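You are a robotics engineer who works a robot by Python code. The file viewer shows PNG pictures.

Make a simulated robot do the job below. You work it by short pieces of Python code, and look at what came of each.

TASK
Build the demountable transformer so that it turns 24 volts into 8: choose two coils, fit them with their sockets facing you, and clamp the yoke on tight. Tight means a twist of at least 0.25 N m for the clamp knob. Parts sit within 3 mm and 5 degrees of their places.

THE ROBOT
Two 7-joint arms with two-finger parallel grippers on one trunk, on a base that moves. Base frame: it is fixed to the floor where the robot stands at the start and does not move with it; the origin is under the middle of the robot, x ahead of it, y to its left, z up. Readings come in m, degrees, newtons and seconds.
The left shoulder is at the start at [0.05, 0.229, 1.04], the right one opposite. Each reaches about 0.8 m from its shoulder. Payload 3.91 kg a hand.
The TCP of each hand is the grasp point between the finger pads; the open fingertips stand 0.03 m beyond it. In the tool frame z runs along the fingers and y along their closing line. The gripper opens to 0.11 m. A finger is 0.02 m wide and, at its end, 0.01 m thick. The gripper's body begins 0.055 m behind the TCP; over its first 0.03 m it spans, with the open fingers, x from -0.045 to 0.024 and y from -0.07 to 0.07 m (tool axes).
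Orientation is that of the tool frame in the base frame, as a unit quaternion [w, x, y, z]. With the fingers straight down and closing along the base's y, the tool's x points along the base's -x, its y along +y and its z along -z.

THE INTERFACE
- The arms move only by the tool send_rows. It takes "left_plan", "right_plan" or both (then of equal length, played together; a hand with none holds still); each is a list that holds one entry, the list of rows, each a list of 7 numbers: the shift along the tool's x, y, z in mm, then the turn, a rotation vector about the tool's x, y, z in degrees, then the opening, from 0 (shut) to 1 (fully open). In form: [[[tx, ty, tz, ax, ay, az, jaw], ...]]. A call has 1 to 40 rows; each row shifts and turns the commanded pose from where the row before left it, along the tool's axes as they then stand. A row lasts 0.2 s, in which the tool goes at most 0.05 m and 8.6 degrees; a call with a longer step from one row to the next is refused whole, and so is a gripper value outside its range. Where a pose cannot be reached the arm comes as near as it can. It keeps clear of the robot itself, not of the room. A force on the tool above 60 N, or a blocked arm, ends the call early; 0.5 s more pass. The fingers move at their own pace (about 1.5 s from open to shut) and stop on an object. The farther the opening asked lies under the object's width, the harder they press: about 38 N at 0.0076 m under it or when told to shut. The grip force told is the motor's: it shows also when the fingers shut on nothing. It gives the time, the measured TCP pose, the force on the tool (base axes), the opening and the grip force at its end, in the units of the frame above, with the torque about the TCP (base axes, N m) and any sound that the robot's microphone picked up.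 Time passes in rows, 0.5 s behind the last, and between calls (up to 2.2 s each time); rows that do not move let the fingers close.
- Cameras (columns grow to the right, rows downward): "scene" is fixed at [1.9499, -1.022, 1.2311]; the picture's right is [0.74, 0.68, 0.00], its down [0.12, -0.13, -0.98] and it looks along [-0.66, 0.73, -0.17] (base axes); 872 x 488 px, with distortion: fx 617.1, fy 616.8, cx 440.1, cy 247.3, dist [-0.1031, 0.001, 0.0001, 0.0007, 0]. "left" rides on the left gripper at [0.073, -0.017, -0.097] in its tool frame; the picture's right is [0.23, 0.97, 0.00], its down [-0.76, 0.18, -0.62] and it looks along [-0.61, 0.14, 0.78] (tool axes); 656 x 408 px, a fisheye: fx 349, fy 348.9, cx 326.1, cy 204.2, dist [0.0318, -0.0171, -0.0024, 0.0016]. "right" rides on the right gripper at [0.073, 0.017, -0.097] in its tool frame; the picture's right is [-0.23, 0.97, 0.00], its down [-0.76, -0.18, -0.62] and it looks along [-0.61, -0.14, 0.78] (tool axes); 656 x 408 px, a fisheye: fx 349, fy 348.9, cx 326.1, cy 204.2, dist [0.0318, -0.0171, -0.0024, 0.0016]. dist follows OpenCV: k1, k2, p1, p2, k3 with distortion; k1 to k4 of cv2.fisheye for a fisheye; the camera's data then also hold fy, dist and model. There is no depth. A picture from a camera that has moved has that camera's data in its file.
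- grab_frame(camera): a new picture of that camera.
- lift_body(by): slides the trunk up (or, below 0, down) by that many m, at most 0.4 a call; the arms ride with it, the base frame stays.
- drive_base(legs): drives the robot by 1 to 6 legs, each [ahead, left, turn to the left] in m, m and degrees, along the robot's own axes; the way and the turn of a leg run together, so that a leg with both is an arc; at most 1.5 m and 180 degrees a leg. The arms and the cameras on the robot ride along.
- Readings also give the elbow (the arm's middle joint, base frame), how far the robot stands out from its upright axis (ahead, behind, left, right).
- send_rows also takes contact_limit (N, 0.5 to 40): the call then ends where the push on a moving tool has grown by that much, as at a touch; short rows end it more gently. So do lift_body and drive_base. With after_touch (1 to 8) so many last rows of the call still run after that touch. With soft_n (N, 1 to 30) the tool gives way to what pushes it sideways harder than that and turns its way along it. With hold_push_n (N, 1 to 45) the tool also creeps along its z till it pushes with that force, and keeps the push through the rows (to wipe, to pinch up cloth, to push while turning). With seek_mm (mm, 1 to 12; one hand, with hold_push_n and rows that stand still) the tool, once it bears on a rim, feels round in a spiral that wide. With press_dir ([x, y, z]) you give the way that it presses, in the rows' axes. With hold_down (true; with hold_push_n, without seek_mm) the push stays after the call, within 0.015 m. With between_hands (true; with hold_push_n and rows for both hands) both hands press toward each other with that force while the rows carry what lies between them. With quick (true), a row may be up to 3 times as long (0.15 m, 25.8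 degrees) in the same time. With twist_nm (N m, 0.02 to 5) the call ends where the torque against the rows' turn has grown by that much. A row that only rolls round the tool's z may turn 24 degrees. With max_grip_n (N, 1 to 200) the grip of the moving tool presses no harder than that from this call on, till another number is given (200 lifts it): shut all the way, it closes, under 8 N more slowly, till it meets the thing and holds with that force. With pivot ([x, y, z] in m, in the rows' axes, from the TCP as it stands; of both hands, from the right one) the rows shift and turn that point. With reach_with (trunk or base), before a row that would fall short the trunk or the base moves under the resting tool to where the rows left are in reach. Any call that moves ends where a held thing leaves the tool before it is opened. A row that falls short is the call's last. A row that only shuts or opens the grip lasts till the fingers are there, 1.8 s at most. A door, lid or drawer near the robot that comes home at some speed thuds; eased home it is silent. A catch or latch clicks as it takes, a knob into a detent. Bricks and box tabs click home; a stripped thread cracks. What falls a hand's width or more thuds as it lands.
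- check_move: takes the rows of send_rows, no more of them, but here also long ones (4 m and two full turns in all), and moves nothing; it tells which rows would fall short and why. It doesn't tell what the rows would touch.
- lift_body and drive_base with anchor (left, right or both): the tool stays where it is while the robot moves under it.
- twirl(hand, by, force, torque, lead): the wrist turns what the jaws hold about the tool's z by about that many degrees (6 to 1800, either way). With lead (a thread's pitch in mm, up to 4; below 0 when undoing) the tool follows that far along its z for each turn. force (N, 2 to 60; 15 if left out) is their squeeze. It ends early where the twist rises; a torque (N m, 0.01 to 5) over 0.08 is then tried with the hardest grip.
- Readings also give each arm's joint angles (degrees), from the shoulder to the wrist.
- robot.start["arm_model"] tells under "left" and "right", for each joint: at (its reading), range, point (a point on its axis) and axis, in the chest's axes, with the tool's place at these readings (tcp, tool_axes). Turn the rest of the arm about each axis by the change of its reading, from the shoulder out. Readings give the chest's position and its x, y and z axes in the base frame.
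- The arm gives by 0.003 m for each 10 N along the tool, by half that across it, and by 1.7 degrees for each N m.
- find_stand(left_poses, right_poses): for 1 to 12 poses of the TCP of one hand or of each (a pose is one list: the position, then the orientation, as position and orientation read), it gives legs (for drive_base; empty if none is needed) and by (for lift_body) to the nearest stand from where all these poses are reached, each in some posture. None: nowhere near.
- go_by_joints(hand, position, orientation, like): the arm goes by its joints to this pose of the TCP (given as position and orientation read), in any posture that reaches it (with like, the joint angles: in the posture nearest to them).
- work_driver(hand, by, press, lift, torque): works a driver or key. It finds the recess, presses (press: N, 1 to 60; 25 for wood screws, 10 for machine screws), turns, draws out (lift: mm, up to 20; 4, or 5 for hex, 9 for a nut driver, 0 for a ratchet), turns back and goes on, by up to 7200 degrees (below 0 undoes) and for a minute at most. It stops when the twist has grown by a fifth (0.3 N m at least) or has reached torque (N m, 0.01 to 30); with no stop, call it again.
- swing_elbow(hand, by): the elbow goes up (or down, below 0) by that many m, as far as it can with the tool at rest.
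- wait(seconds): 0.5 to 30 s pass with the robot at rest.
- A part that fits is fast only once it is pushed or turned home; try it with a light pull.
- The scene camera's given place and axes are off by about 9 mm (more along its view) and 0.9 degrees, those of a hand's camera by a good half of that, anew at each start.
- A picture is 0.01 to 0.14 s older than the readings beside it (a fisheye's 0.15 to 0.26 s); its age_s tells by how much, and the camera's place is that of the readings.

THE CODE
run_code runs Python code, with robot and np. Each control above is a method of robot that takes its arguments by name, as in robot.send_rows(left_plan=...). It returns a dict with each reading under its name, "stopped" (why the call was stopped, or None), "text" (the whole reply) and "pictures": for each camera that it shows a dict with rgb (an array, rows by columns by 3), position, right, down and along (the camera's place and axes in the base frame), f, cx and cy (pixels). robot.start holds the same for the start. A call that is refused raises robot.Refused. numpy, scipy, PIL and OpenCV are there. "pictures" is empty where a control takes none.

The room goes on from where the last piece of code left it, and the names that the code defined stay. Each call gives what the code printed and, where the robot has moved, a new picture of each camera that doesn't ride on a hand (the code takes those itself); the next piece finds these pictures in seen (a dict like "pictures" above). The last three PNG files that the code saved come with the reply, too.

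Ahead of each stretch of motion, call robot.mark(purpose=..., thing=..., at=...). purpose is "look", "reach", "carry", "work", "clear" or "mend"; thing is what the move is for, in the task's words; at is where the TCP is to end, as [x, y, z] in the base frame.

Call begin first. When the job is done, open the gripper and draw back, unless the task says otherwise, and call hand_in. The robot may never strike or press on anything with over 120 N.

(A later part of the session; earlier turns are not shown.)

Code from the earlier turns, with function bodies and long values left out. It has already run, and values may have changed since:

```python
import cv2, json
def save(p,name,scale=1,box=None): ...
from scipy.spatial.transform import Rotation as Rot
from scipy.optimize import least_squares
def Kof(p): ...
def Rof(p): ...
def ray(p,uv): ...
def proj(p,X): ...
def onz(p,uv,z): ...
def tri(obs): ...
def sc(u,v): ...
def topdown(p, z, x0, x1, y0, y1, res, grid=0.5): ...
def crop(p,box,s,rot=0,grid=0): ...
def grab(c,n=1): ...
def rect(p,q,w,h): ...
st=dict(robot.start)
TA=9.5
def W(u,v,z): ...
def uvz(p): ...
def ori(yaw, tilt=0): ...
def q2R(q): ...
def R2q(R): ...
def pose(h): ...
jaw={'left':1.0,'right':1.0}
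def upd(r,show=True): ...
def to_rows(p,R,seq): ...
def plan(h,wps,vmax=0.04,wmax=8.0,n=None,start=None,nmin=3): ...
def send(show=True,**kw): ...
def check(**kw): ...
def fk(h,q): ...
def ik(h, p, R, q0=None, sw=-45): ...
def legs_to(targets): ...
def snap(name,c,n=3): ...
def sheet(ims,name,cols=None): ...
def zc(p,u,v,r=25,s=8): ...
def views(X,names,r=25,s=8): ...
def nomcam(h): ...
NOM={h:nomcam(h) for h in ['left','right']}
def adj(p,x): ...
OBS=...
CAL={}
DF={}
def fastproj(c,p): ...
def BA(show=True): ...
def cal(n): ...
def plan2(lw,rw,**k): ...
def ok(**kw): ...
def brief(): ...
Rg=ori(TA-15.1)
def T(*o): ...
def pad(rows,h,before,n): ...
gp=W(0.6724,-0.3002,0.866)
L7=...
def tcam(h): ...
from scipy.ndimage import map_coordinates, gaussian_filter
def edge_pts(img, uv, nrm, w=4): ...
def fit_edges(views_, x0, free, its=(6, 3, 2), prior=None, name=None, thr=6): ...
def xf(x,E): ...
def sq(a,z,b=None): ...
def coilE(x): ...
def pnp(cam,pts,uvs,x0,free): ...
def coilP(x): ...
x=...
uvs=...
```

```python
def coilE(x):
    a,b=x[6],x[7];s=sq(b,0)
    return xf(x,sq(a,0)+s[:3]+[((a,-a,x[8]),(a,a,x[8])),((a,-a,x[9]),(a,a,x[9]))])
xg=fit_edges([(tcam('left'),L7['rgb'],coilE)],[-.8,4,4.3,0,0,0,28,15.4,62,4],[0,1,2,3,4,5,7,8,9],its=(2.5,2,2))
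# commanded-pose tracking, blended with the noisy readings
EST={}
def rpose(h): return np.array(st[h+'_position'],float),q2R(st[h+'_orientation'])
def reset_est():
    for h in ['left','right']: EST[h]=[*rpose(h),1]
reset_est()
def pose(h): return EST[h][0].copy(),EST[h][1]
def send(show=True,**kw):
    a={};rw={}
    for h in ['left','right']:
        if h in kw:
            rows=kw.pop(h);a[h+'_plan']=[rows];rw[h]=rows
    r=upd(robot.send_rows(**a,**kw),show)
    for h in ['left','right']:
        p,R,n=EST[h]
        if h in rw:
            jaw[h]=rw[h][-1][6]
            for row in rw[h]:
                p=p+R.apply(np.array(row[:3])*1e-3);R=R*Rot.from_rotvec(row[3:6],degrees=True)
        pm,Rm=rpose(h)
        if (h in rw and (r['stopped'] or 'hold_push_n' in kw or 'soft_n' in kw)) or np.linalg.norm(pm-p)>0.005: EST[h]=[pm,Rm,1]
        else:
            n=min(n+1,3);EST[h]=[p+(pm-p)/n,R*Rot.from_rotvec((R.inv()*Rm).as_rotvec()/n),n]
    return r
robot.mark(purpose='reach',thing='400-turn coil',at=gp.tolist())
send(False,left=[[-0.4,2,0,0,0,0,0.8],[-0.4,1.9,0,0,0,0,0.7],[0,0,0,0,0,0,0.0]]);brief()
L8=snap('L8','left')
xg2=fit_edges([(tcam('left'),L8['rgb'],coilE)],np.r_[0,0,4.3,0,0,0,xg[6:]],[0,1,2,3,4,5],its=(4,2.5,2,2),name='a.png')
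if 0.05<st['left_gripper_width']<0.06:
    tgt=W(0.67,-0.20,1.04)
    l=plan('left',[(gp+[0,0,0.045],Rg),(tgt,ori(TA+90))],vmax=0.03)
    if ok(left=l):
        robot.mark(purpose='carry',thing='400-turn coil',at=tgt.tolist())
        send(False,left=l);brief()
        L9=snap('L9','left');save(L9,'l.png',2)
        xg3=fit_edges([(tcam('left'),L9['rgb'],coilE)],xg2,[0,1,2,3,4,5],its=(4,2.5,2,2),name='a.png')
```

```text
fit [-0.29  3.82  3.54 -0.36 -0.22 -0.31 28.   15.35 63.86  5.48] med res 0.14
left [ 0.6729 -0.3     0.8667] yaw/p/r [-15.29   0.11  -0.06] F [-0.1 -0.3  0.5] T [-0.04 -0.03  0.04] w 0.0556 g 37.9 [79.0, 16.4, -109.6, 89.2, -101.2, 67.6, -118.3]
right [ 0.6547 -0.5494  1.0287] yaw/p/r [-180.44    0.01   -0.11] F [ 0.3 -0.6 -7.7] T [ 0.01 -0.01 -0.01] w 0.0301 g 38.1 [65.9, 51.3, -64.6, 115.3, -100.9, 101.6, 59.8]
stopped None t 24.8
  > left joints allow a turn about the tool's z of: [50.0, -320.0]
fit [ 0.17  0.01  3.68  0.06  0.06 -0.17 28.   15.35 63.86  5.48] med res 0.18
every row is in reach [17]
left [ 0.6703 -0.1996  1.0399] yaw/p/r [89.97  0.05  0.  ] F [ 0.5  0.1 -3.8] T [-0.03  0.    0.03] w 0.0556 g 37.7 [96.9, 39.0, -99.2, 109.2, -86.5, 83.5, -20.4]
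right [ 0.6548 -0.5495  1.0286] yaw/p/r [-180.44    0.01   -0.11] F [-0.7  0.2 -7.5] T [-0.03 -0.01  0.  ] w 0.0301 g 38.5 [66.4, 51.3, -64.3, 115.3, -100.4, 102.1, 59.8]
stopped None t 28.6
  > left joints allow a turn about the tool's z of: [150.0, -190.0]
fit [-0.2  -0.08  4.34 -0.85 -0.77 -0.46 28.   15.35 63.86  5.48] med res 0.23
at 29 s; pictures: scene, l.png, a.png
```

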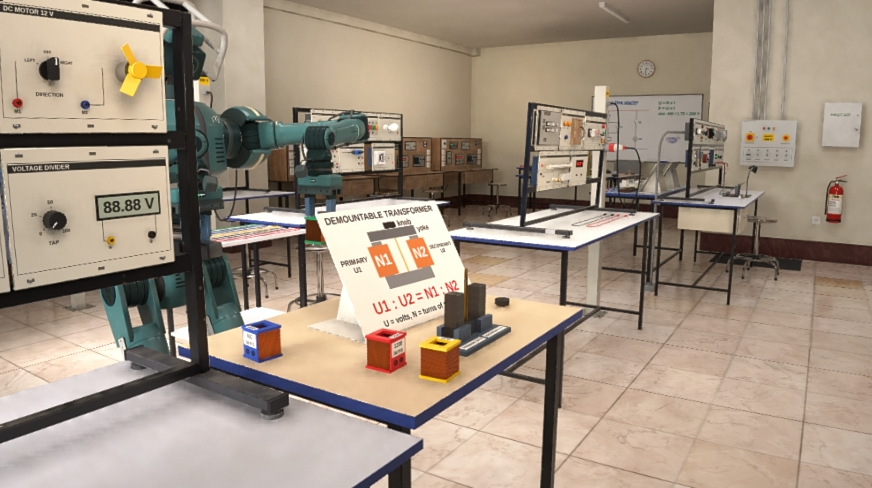

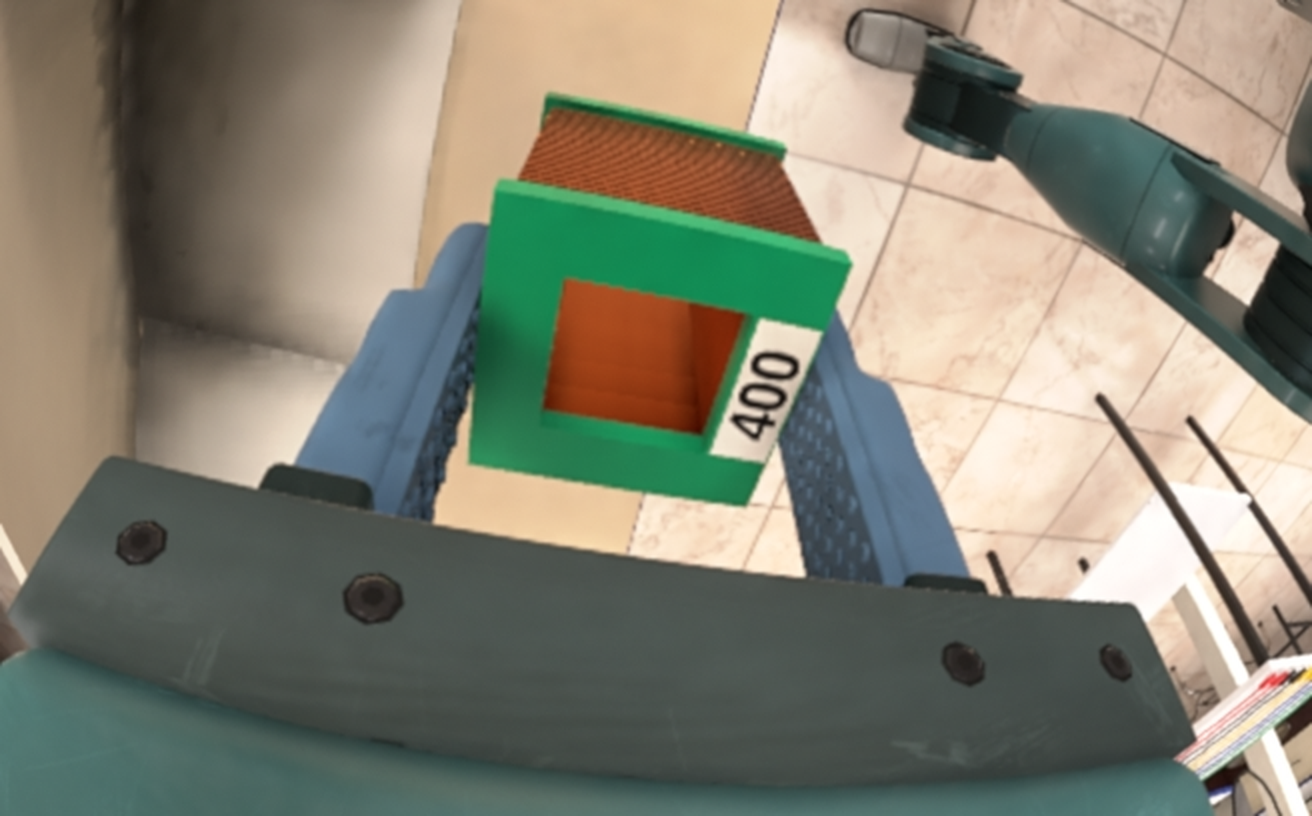

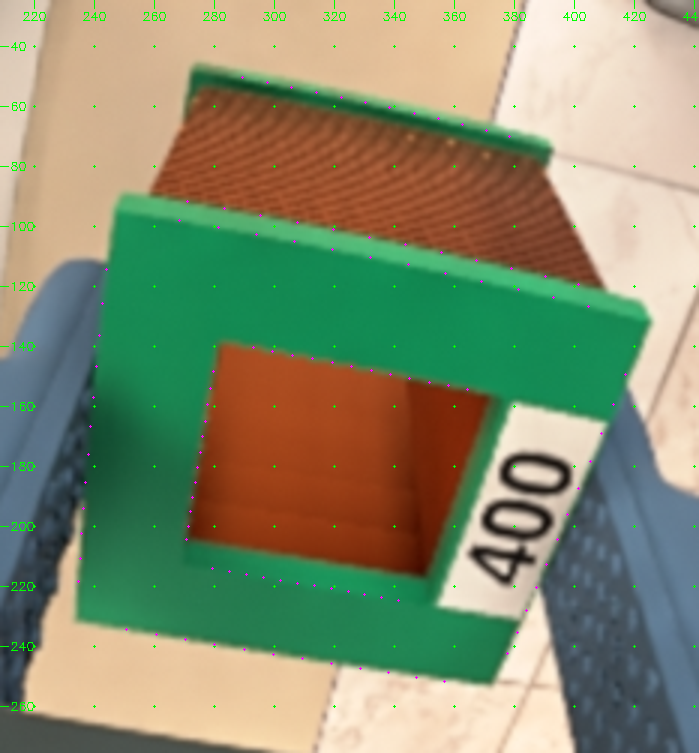

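```python
for uv in [(550,199),(595,210),(495,276),(541,281)]: print('leg',uvz(onz(cal('L9'),uv,0)))
print('next table leg',uvz(onz(cal('L1'),(572,85),0)),uvz(onz(cal('R1'),(41,191),0)),uvz(onz(cal('R1'),(89,296),0)))
print('neighbour corner',T(('R7',(403,111)),('R3',(513,206.5)),('L4',(16,18))))
for z in (0.76,0.78,0.8): print([uvz(onz(cal('S'),uv,z)) for uv in [(573.5,248),(450,236),(658,213)]],uvz(onz(cal('S'),(523,228),z+.04)))
print('neighbour front',uvz(onz(cal('S'),(422,440),0.8)))
print(st['stands out'],st['robot x, y, heading'])
```

```text
leg [-0.5607  0.3545  0.    ]
leg [-0.9262  0.3476  0.    ]
leg [-0.5628  0.9116  0.    ]
leg [-0.9407  0.9176  0.    ]
next table leg [ 0.7501  1.267  -0.    ] [0.7551 1.2614 0.    ] [0.1845 1.2614 0.    ]
neighbour corner (array([ 0.5612, -0.6099,  0.7779]), np.float64(2.0))
[array([0.7851, 1.2615, 0.76  ]), array([0.1639, 1.2247, 0.76  ]), array([0.7535, 2.9422, 0.76  ])] [0.4523 1.4415 0.8   ]
[array([0.8263, 1.1504, 0.78  ]), array([0.2319, 1.1152, 0.78  ]), array([0.796 , 2.7585, 0.78  ])] [0.5131 1.3114 0.82  ]
[array([0.8675, 1.0393, 0.8   ]), array([0.3   , 1.0057, 0.8   ]), array([0.8386, 2.5748, 0.8   ])] [0.574  1.1813 0.84  ]
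neighbour front [ 1.2779 -0.6363  0.8   ]
[0.511, 0.295, 0.471, 0.529] [0.2961, -0.2881, 9.3]
at 29 s; pictures: none, as the robot has not moved
```

```python
lg=legs_to([(0.22,0.42,0),(0.55,0.68,0),(1.28,0.68,0),(1.69,0.28,-90),(1.67,-0.10,-179.9),(1.565,-0.13,-180)]);print(np.array(lg))
robot.mark(purpose='carry',thing='400-turn coil and yoke',at=W(1.14,-0.263,1.04).tolist())
upd(robot.drive_base(legs=lg),False);reset_est();brief()
print(uvz(np.r_[st['robot x, y, heading'][:2],0]),st['robot x, y, heading'][2]-TA)
R10=snap('R10','right');L10=snap('L10','left');save(R10,'r.png',2);save(L10,'l.png',2)
```

```text
[[ -0.0258   0.753    0.2   ]
 [  0.33     0.26     0.    ]
 [  0.73    -0.       0.    ]
 [  0.6362   0.0079 -90.    ]
 [  0.3143   0.2824 -89.9   ]
 [  0.105    0.0299  -0.1   ]]
left [ 1.1856 -0.2753  1.0389] yaw/p/r [-86.68   0.23   0.11] F [-1.  -0.5 -4.1] T [ 0.03 -0.02 -0.02] w 0.0556 g 38.0 [96.9, 39.0, -99.2, 109.2, -86.5, 83.5, -20.5]
right [1.1806 0.0769 1.0283] yaw/p/r [ 3.13 -0.1  -0.13] F [-0.5 -0.  -8.1] T [0.   0.02 0.01] w 0.0301 g 37.8 [66.4, 51.3, -64.3, 115.3, -100.4, 102.1, 59.8]
stopped None t 50.3
  > cut short: leg 4, 5
[ 1.6007 -0.1131  0.    ] -176.8
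at 50 s; pictures: scene, r.png, l.png
```

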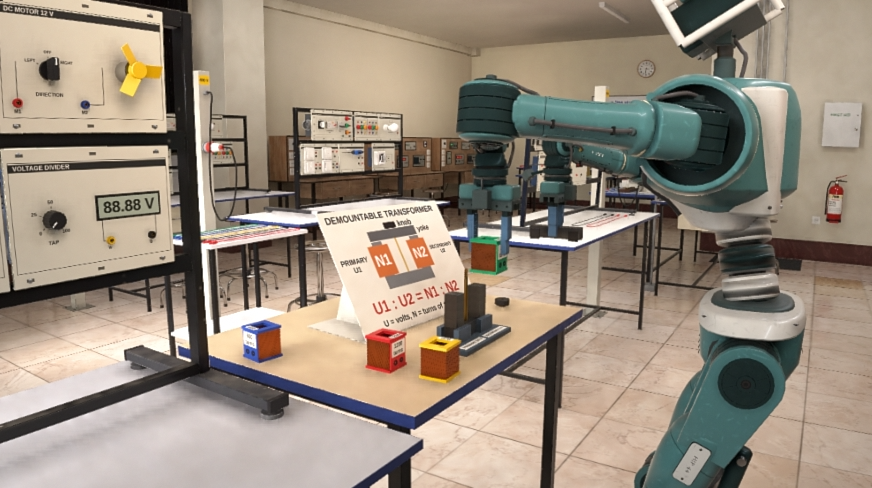

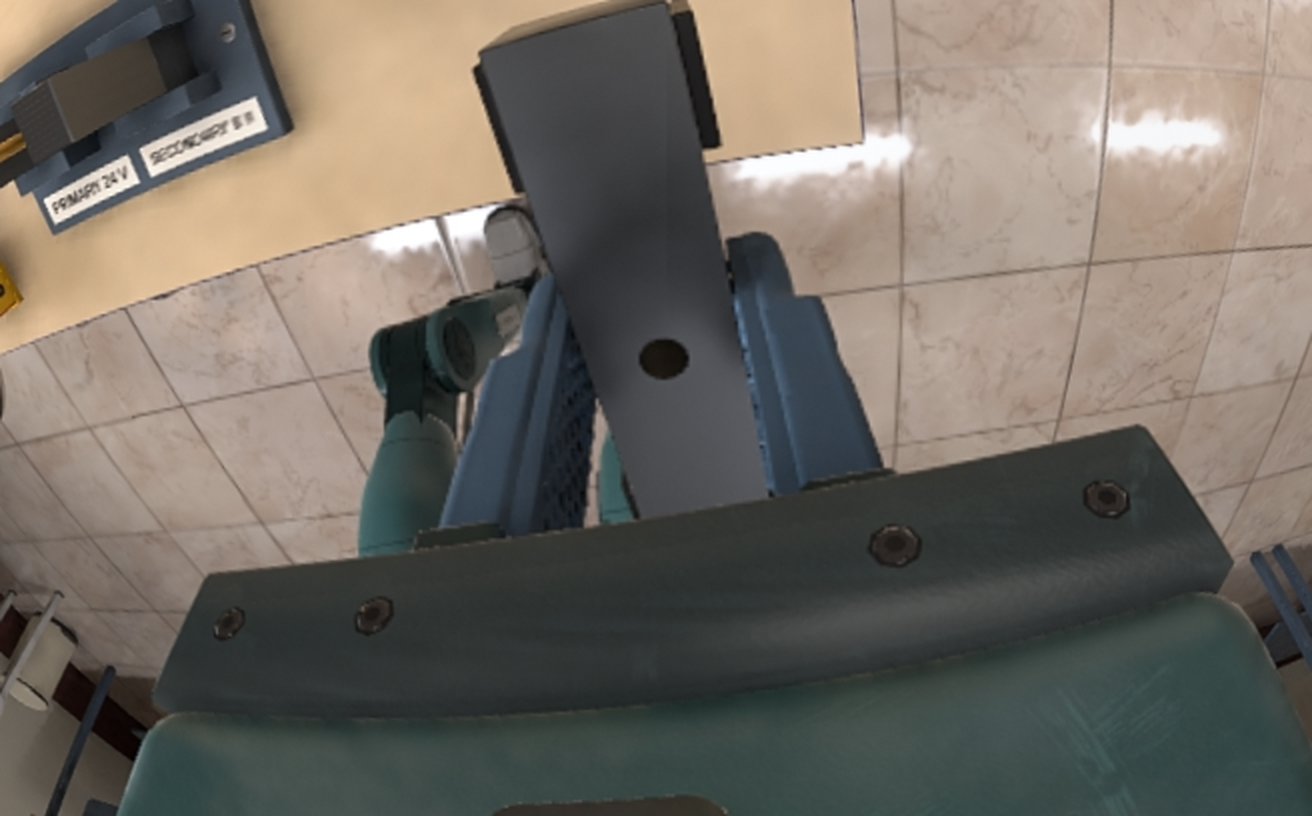

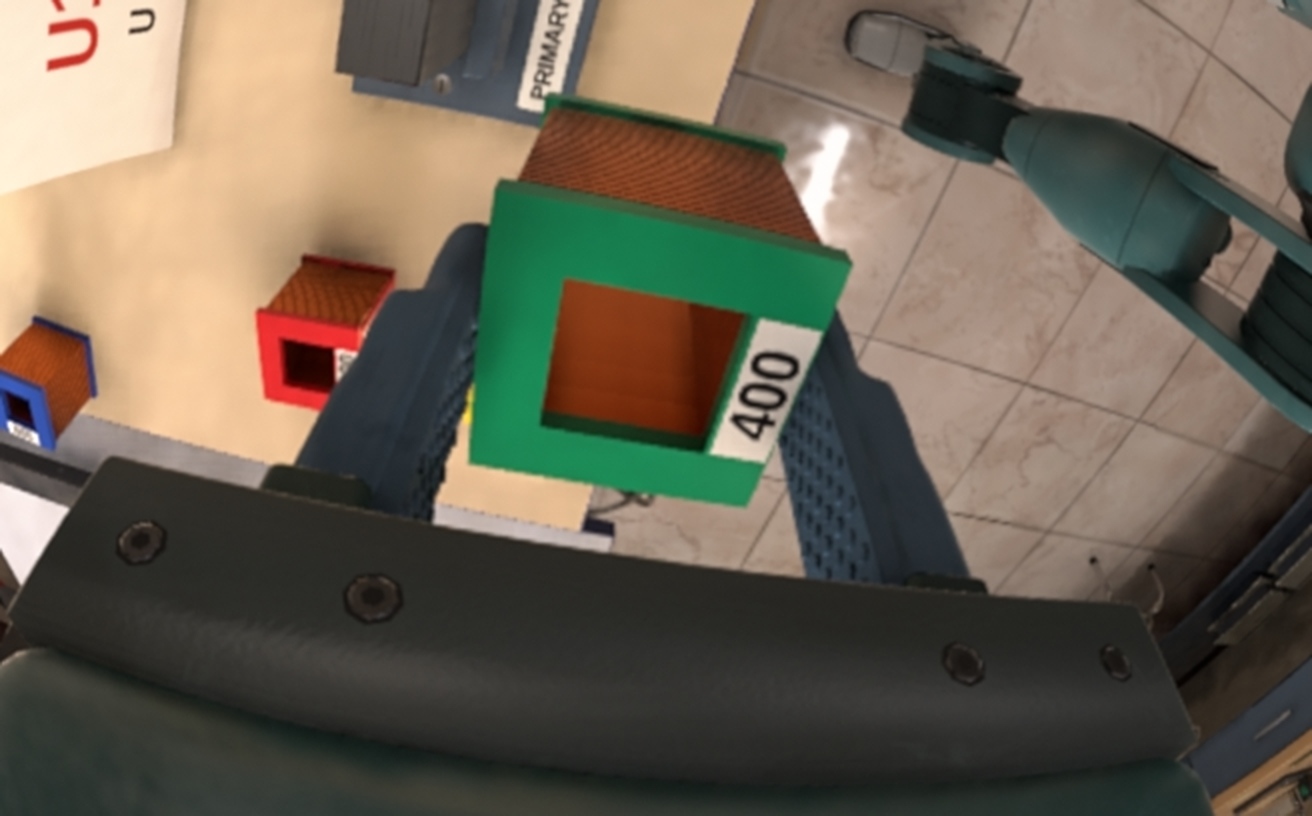

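```python
print({k:v for k,v in st.items() if not k.startswith(('left','right','arm','text','pictures'))})
Rc=ori(TA-90)
tgt=W(1.145,-0.152,1.0)
l=plan('left',[(tgt,Rc)],vmax=0.03)
if ok(left=l):
    robot.mark(purpose='carry',thing='400-turn coil',at=W(1.094,-0.159,0.908).tolist())
    send(False,left=l);brief()
    R11=snap('R11','right');L11=snap('L11','left');save(R11,'r.png',2);save(L11,'l.png',2)
```

```text
{'stopped': None, 'time': 50.3, 'trunk travel left (down, up)': [-0.454, 0.049], 'robot x, y, heading': [1.5974, 0.1526, -167.3], 'stands out': [0.511, 0.295, 0.471, 0.529], 'chest position': [1.5984, 0.1515, 1.2348], 'chest axes': [[-0.9749, -0.2227, -0.0013], [0.2227, -0.9749, 0.0001], [-0.0012, -0.0002, 1.0]], 'cut short': 'leg 4, 5'}
every row is in reach [7]
left [ 1.1454 -0.1517  1.0001] yaw/p/r [-89.92   0.04  -0.04] F [-0.2 -0.5 -4.3] T [0.01 0.01 0.07] w 0.0556 g 38.0 [90.8, 14.4, -99.1, 88.2, -88.9, 81.2, -19.6]
right [1.1805 0.0768 1.0284] yaw/p/r [ 3.13 -0.1  -0.13] F [ 0.4  0.3 -7.4] T [-0.02  0.01  0.01] w 0.0301 g 37.8 [66.4, 51.3, -64.3, 115.3, -100.4, 102.1, 59.8]
stopped None t 52.1
  > left joints allow a turn about the tool's z of: [150.0, -190.0]
at 52 s; pictures: scene, r.png, l.png
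```

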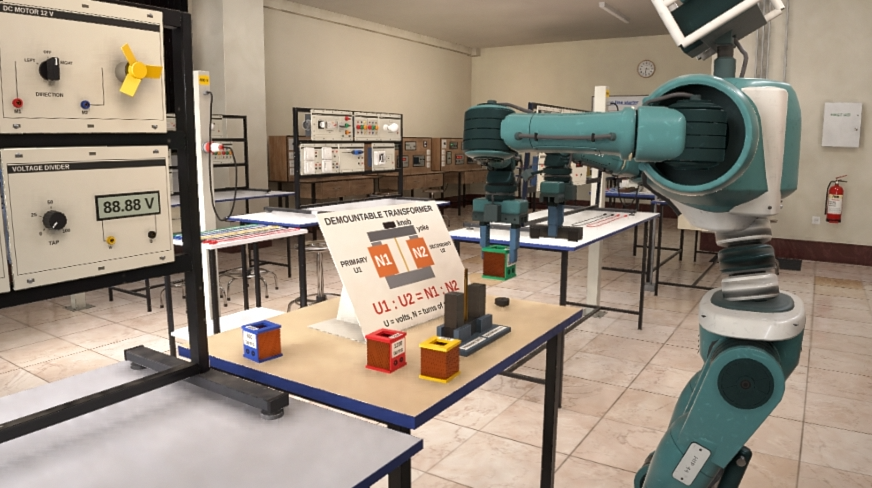

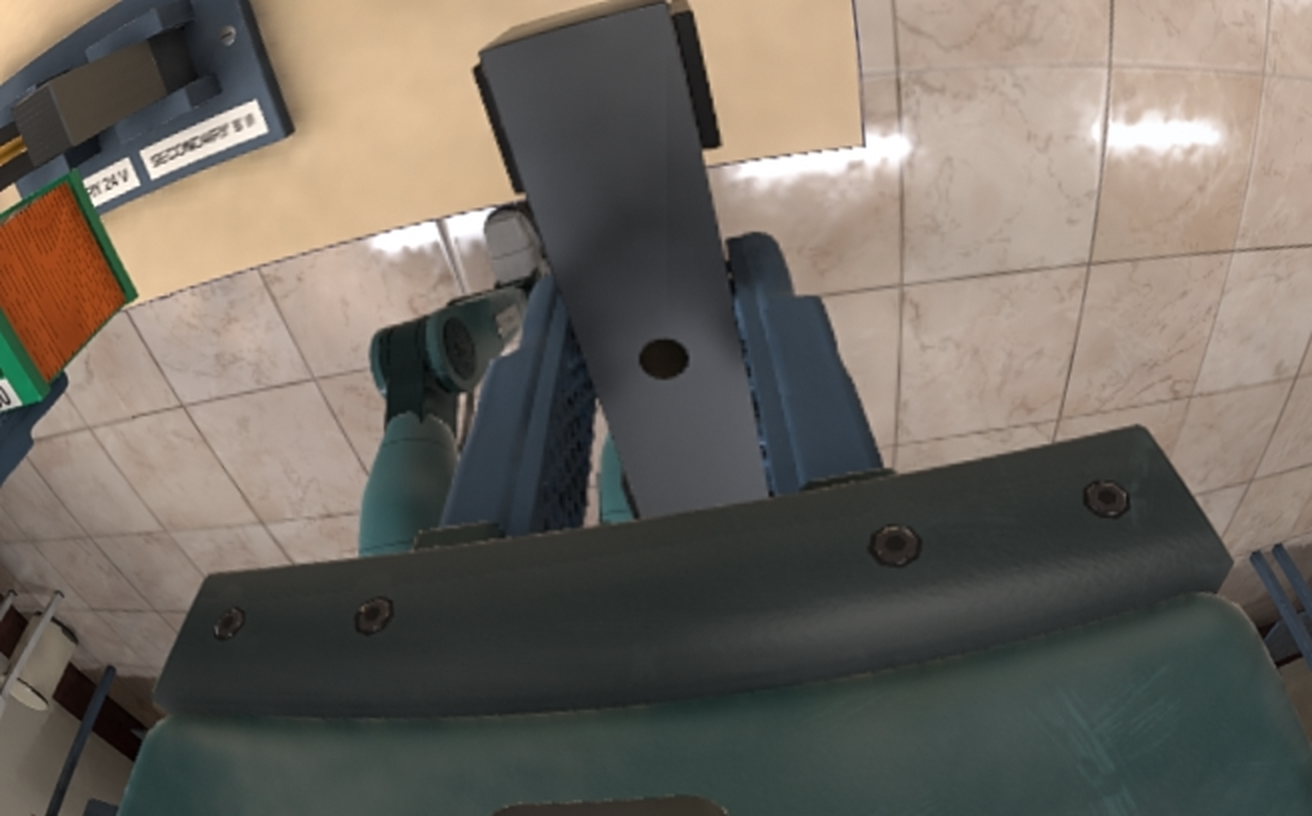

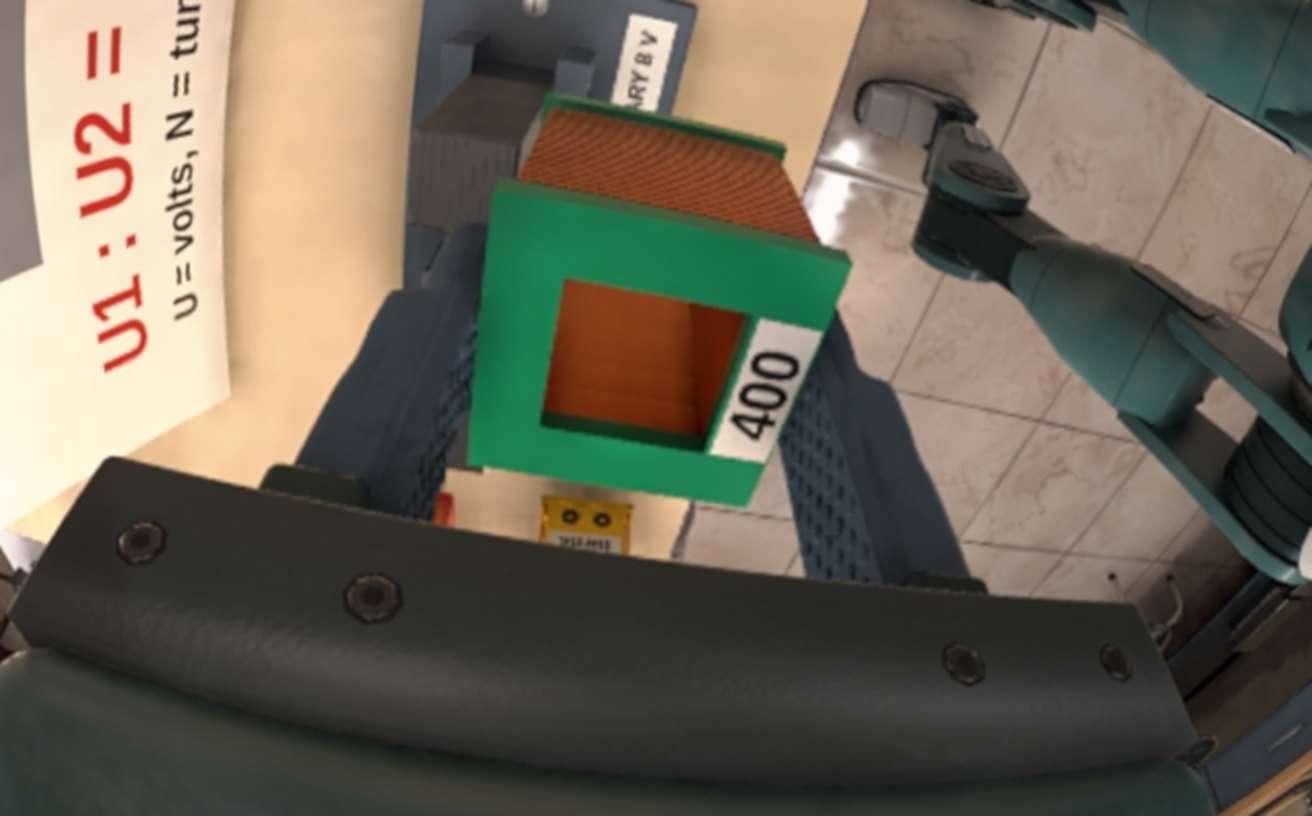

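```python
def bright(p,g=0.6):
    q=dict(p);q['rgb']=(255*np.clip(p['rgb']/170.,0,1)**0.85).astype('u1');return q
crop(bright(L11),(190,0,360,150),7,grid=10).save('a.png')
crop(bright(R10),(0,0,160,125),8,grid=10).save('b.png')
sheet([crop(bright(L10),(160,0,300,75),6,grid=10),crop(L10,(115,115,215,215),6,grid=10)],'c.png')
```

```text
at 52 s; pictures: a.png, b.png, c.png
```

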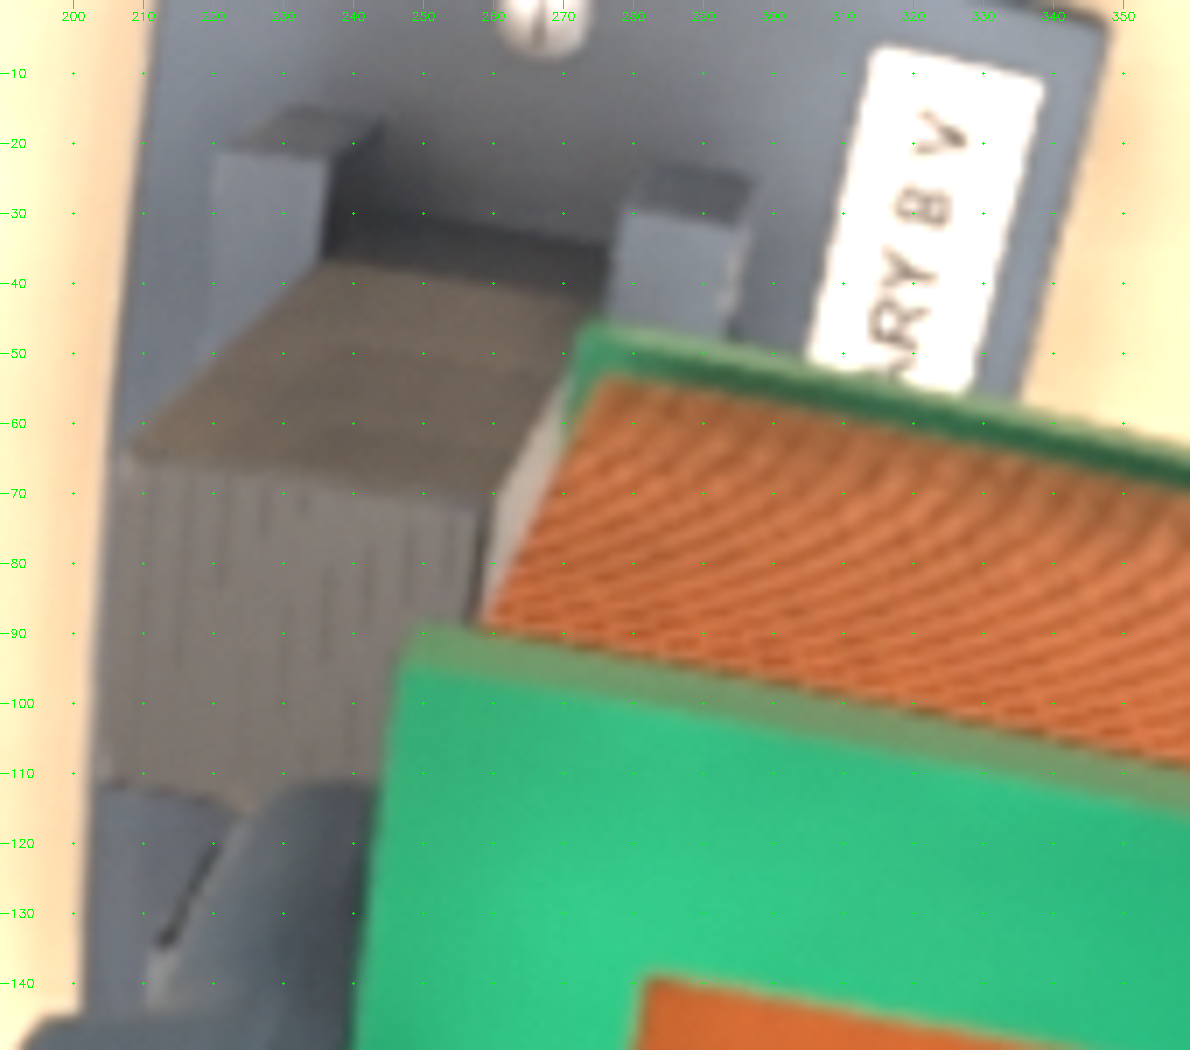

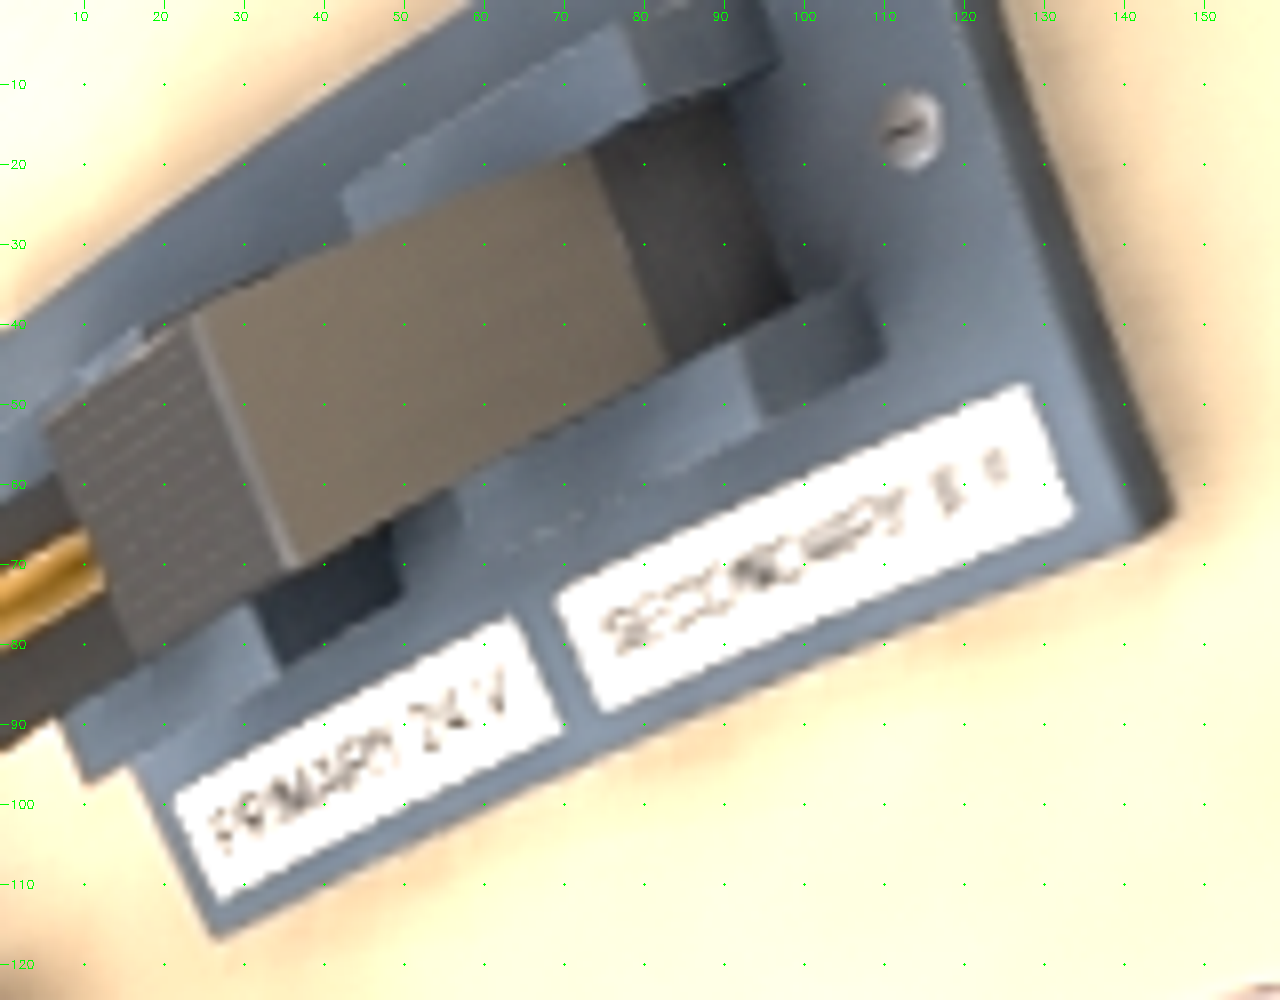

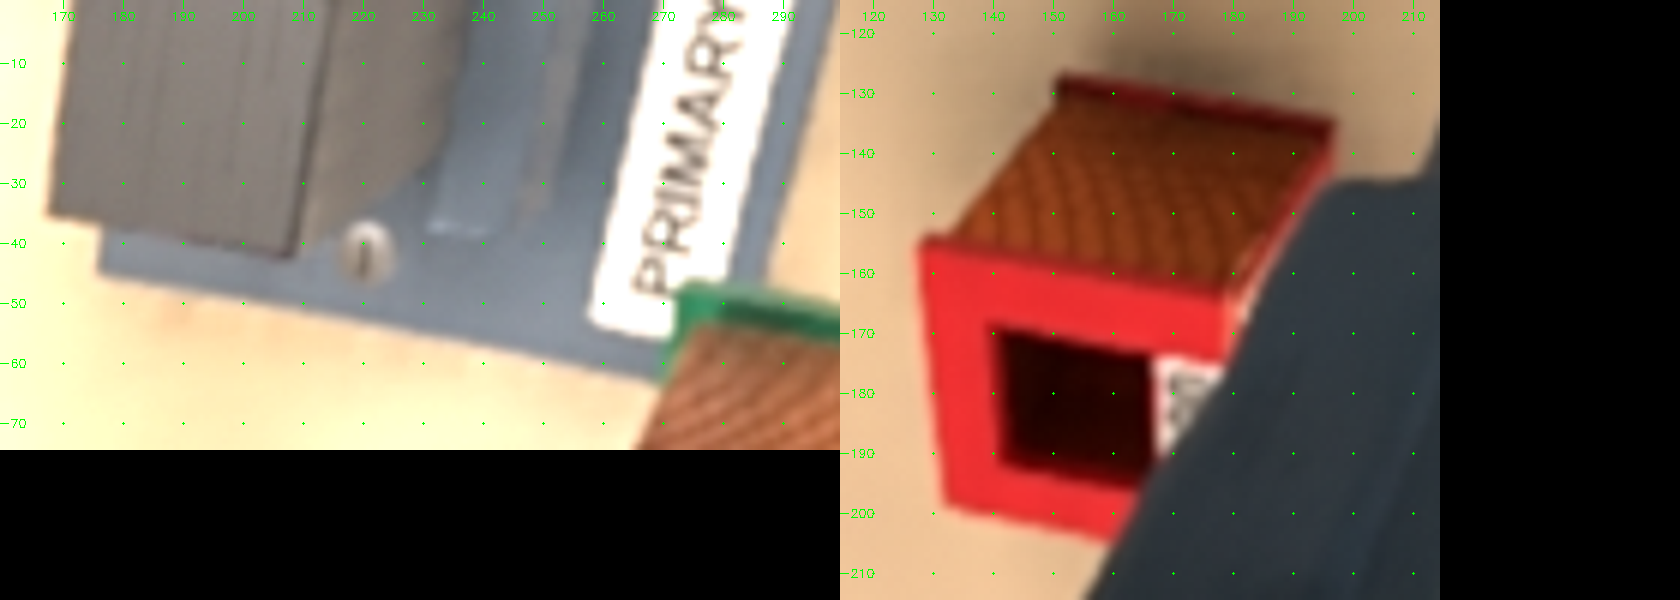

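```python
OBS.update({
'l2B+':{'L11':(206.5,64),'R10':(24,38.3)},
'l2F+':{'L11':(259.3,71),'R10':(36,70.3),'L2':(299,233.5),'S':(485.3,284.3)},
'l2B-':{'L11':(202.8,110.5),'R10':(4.7,51.7)},
'l2F-':{'R10':(16.5,82.7),'L2':(283.8,231.5)},
'l1B-':{'L10':(167.3,35.5),'L2':(235,212.3),'S':(444.3,293)},
'l1F-':{'L10':(209.3,43),'L2':(233.5,223),'S':(456.3,295)},
'secB':{'L11':(314.3,5.8),'R10':(127.8,47)},'secF':{'L11':(338.8,11.3),'R10':(134,63.7)},
'primB':{'L10':(257.3,53.3),'R10':(21,99.3)},
'scr+':{'L11':(267.2,1.3),'R10':(113.2,15.7),'L2':(315.3,198)},'scr-':{'L10':(220.3,42),'L2':(231,183.5)},
'seatF':{'L11':(294.3,32.3),'R10':(95,53),'S':(491.7,314.5)},'seatB':{'L11':(220.5,20.7),'R10':(76.8,2.2)},
'baseF-':{'R10':(26.3,117.3),'L2':(225,205.3),'S':(465.7,351.5)},
'rB+':{'L10':(127.5,155.5),'S':(381.7,327.5)},'rB-':{'L10':(131.8,199.3),'S':(364.7,335.3)},'rF+':{'L10':(179,165),'S':(406,332),'L2':(172.3,184.3)},
})
OBS['tFL']['R10']=(431.3,71)
for k,uv in zip(['gBR','gBL','gFL','gFR'],[(259.5,98),(435,136.5),(381.5,255.5),(243.5,234)]): OBS[k]['L7']=uv
c=BA.__code__
def swap(code,old,new):
    return code.replace(co_consts=tuple(swap(k,old,new) if hasattr(k,'co_consts') else (new if k==old else k) for k in code.co_consts))
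BA.__code__=swap(c,(.6,.6,.6,.12,.12,.12),(1.,1.,1.,.17,.17,.17))
BA()
for f in ['L10','L11','R10']: print(f,DF[f].round(2))
# the leg as seen in the left tool frame
for z in (0.087,0.089):
    print(z,[(onz(tcam('left'),uv,z)*1000).round(1) for uv in [(206.5,64),(259.3,71),(202.8,110.5)]])
print(uvz(pose('left')[0]))
xg3=fit_edges([(tcam('left'),L11['rgb'],coilE)],xg2,[0,1,2,3,4,5],its=(2.5,2,2))
```

```text
left [ 1.74  1.87  6.75 -0.14  0.24  0.47] [0.21 0.63 0.95 0.11 0.08 0.06]
right [-1.52  4.14 -1.81 -0.15 -0.1   0.01] [0.24 0.65 0.98 0.11 0.09 0.06]
scene [-0.56  5.28 24.01  0.11  0.14 -0.4 ] [3.27 4.27 2.97 0.23 0.17 0.22]
g [  9.5   0.6  30.1  22.7  25.2  46.  -63.6 -63.6] cost 46.451660977010775
tBL [0.6156 0.1684 0.7985] [0.8 1.1 1.9]
tBR [ 0.6194 -0.5884  0.7982] [0.9 1.1 2. ]
tFL [1.2217 0.1708 0.8003] [1.3 1.4 2.4]
plL [0.7868 0.0811 0.801 ] [1.  1.  1.8]
plR [ 0.7507 -0.3372  0.8023] [0.7 0.7 1.8]
gBR [ 0.6382 -0.3202  0.8613] [0.7 0.6 1.5]
gBL [ 0.6529 -0.2661  0.862 ] [0.6 0.5 1.3]
gFR [ 0.6917 -0.3346  0.8627] [0.8 0.6 1.4]
gFL [ 0.7067 -0.2808  0.862 ] [0.6 0.6 1.3]
bBR [ 0.7886 -0.5542  0.8631] [0.8 0.8 1.5]
bBL [ 0.795  -0.4987  0.8626] [0.6 0.7 1.3]
bFL [ 0.8493 -0.5051  0.8627] [0.7 0.9 1.4]
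bbot [ 0.7951 -0.4986  0.8003] [0.7 0.7 1.5]
yh [ 0.7964 -0.4208  0.8319] [0.6 0.6 1.5]
yBR [ 0.7335 -0.4333  0.8301] [0.6 0.6 1.7]
yBL [ 0.7349 -0.4037  0.8302] [0.6 0.6 1.7]
yFL [ 0.8595 -0.4082  0.831 ] [0.8 0.7 1.5]
yFR [ 0.8585 -0.4371  0.8317] [0.8 0.7 1.5]
rod [ 1.0934 -0.2071  0.9562] [1.3 1.  1.6]
knob [1.0357 0.0798 0.8185] [1.3 1.5 2.1]
signR [ 0.7914 -0.3395  1.065 ] [1.  0.9 1.6]
y2FL [ 0.7778 -0.3989  0.8302] [0.8 0.7 1.4]
y2BR [ 0.6532 -0.4273  0.8293] [2.2 3.  5.6]
l2B+ [ 1.0792 -0.1457  0.9094] [0.7 1.  1.7]
l2F+ [ 1.1088 -0.1447  0.9106] [0.7 0.8 1.5]
l2B- [ 1.0792 -0.1738  0.9103] [0.7 1.2 1.9]
l2F- [ 1.109  -0.174   0.9112] [0.8 1.  1.6]
l1B- [ 1.0811 -0.2692  0.9127] [0.8 0.8 1.5]
l1F- [ 1.1101 -0.2698  0.9117] [0.8 0.8 1.6]
secB [ 1.1304 -0.116   0.8112] [0.8 1.  2.2]
secF [ 1.1495 -0.1161  0.8111] [0.9 1.  2.2]
primB [ 1.1309 -0.2983  0.8119] [0.9 1.2 2.2]
scr+ [ 1.0945 -0.1191  0.8125] [0.8 0.8 1.8]
scr- [ 1.0946 -0.2948  0.8125] [0.9 0.9 2. ]
seatF [ 1.1209 -0.1342  0.8411] [0.8 0.9 1.7]
seatB [ 1.0673 -0.1344  0.8408] [0.8 1.  2. ]
baseF- [ 1.1558 -0.3053  0.8115] [1.  1.1 1.6]
rB+ [ 1.0258 -0.4062  0.8633] [1.  1.1 1.5]
rB- [ 1.0276 -0.4613  0.8634] [1.1 1.2 1.5]
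rF+ [ 1.0814 -0.4037  0.864 ] [0.9 1.  1.5]
L1 {'gFL': [0.6, 1.4], 'bFL': [0.9, 0.4]}
S {'signR': [-1.5, 0.0]}
left 0.3
right 0.5
L10 [ 0.15 -1.16 -0.9   0.1  -0.02  0.06]
L11 [ 0.09  0.67  0.76 -0.06  0.02 -0.01]
R10 [ 0.22  0.09 -0.99  0.03 -0.15  0.05]
0.087 [array([  7.5, -64.2,  87. ]), array([  8.1, -35. ,  87. ]), array([-20.6, -64.5,  87. ])]
0.089 [array([  6.8, -64.7,  89. ]), array([  7.5, -35.3,  89. ]), array([-21.5, -65. ,  89. ])]
[ 1.1454 -0.1517  1.0001]
fit [ 0.36 -0.1   3.26  0.08 -0.01 -0.07 28.   15.35 63.86  5.48] med res 0.22
at 52 s; pictures: none, as the robot has not moved
```

```python
Rc=ori(TA-90+0.1)
tgt=W(1.0945,-0.1596,0.982)
l=plan('left',[(W(1.105,-0.158,0.991),Rc),(tgt,Rc)],vmax=0.018)
send(False,left=l);brief()
R12=snap('R12','right');L12=snap('L12','left');save(L12,'l.png',2)
crop(bright(L12),(220,0,440,110),6,grid=10).save('a.png');crop(bright(R12),(0,0,160,125),7,grid=10).save('b.png')
```

```text
left [ 1.0952 -0.1593  0.9817] yaw/p/r [-89.91  -0.03   0.02] F [-0.3 -0.6 -4.5] T [-0.02 -0.01 -0.02] w 0.0556 g 38.1 [88.4, 11.1, -99.3, 74.5, -89.0, 80.4, -29.8]
right [1.1805 0.0768 1.0284] yaw/p/r [ 3.13 -0.1  -0.13] F [-0.2 -0.3 -8.4] T [-0.    0.04  0.02] w 0.0301 g 38.3 [66.4, 51.3, -64.3, 115.3, -100.4, 102.1, 59.8]
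stopped None t 54.1
  > left joints allow a turn about the tool's z of: [140.0, -200.0]
at 54 s; pictures: scene, l.png, a.png, b.png
```

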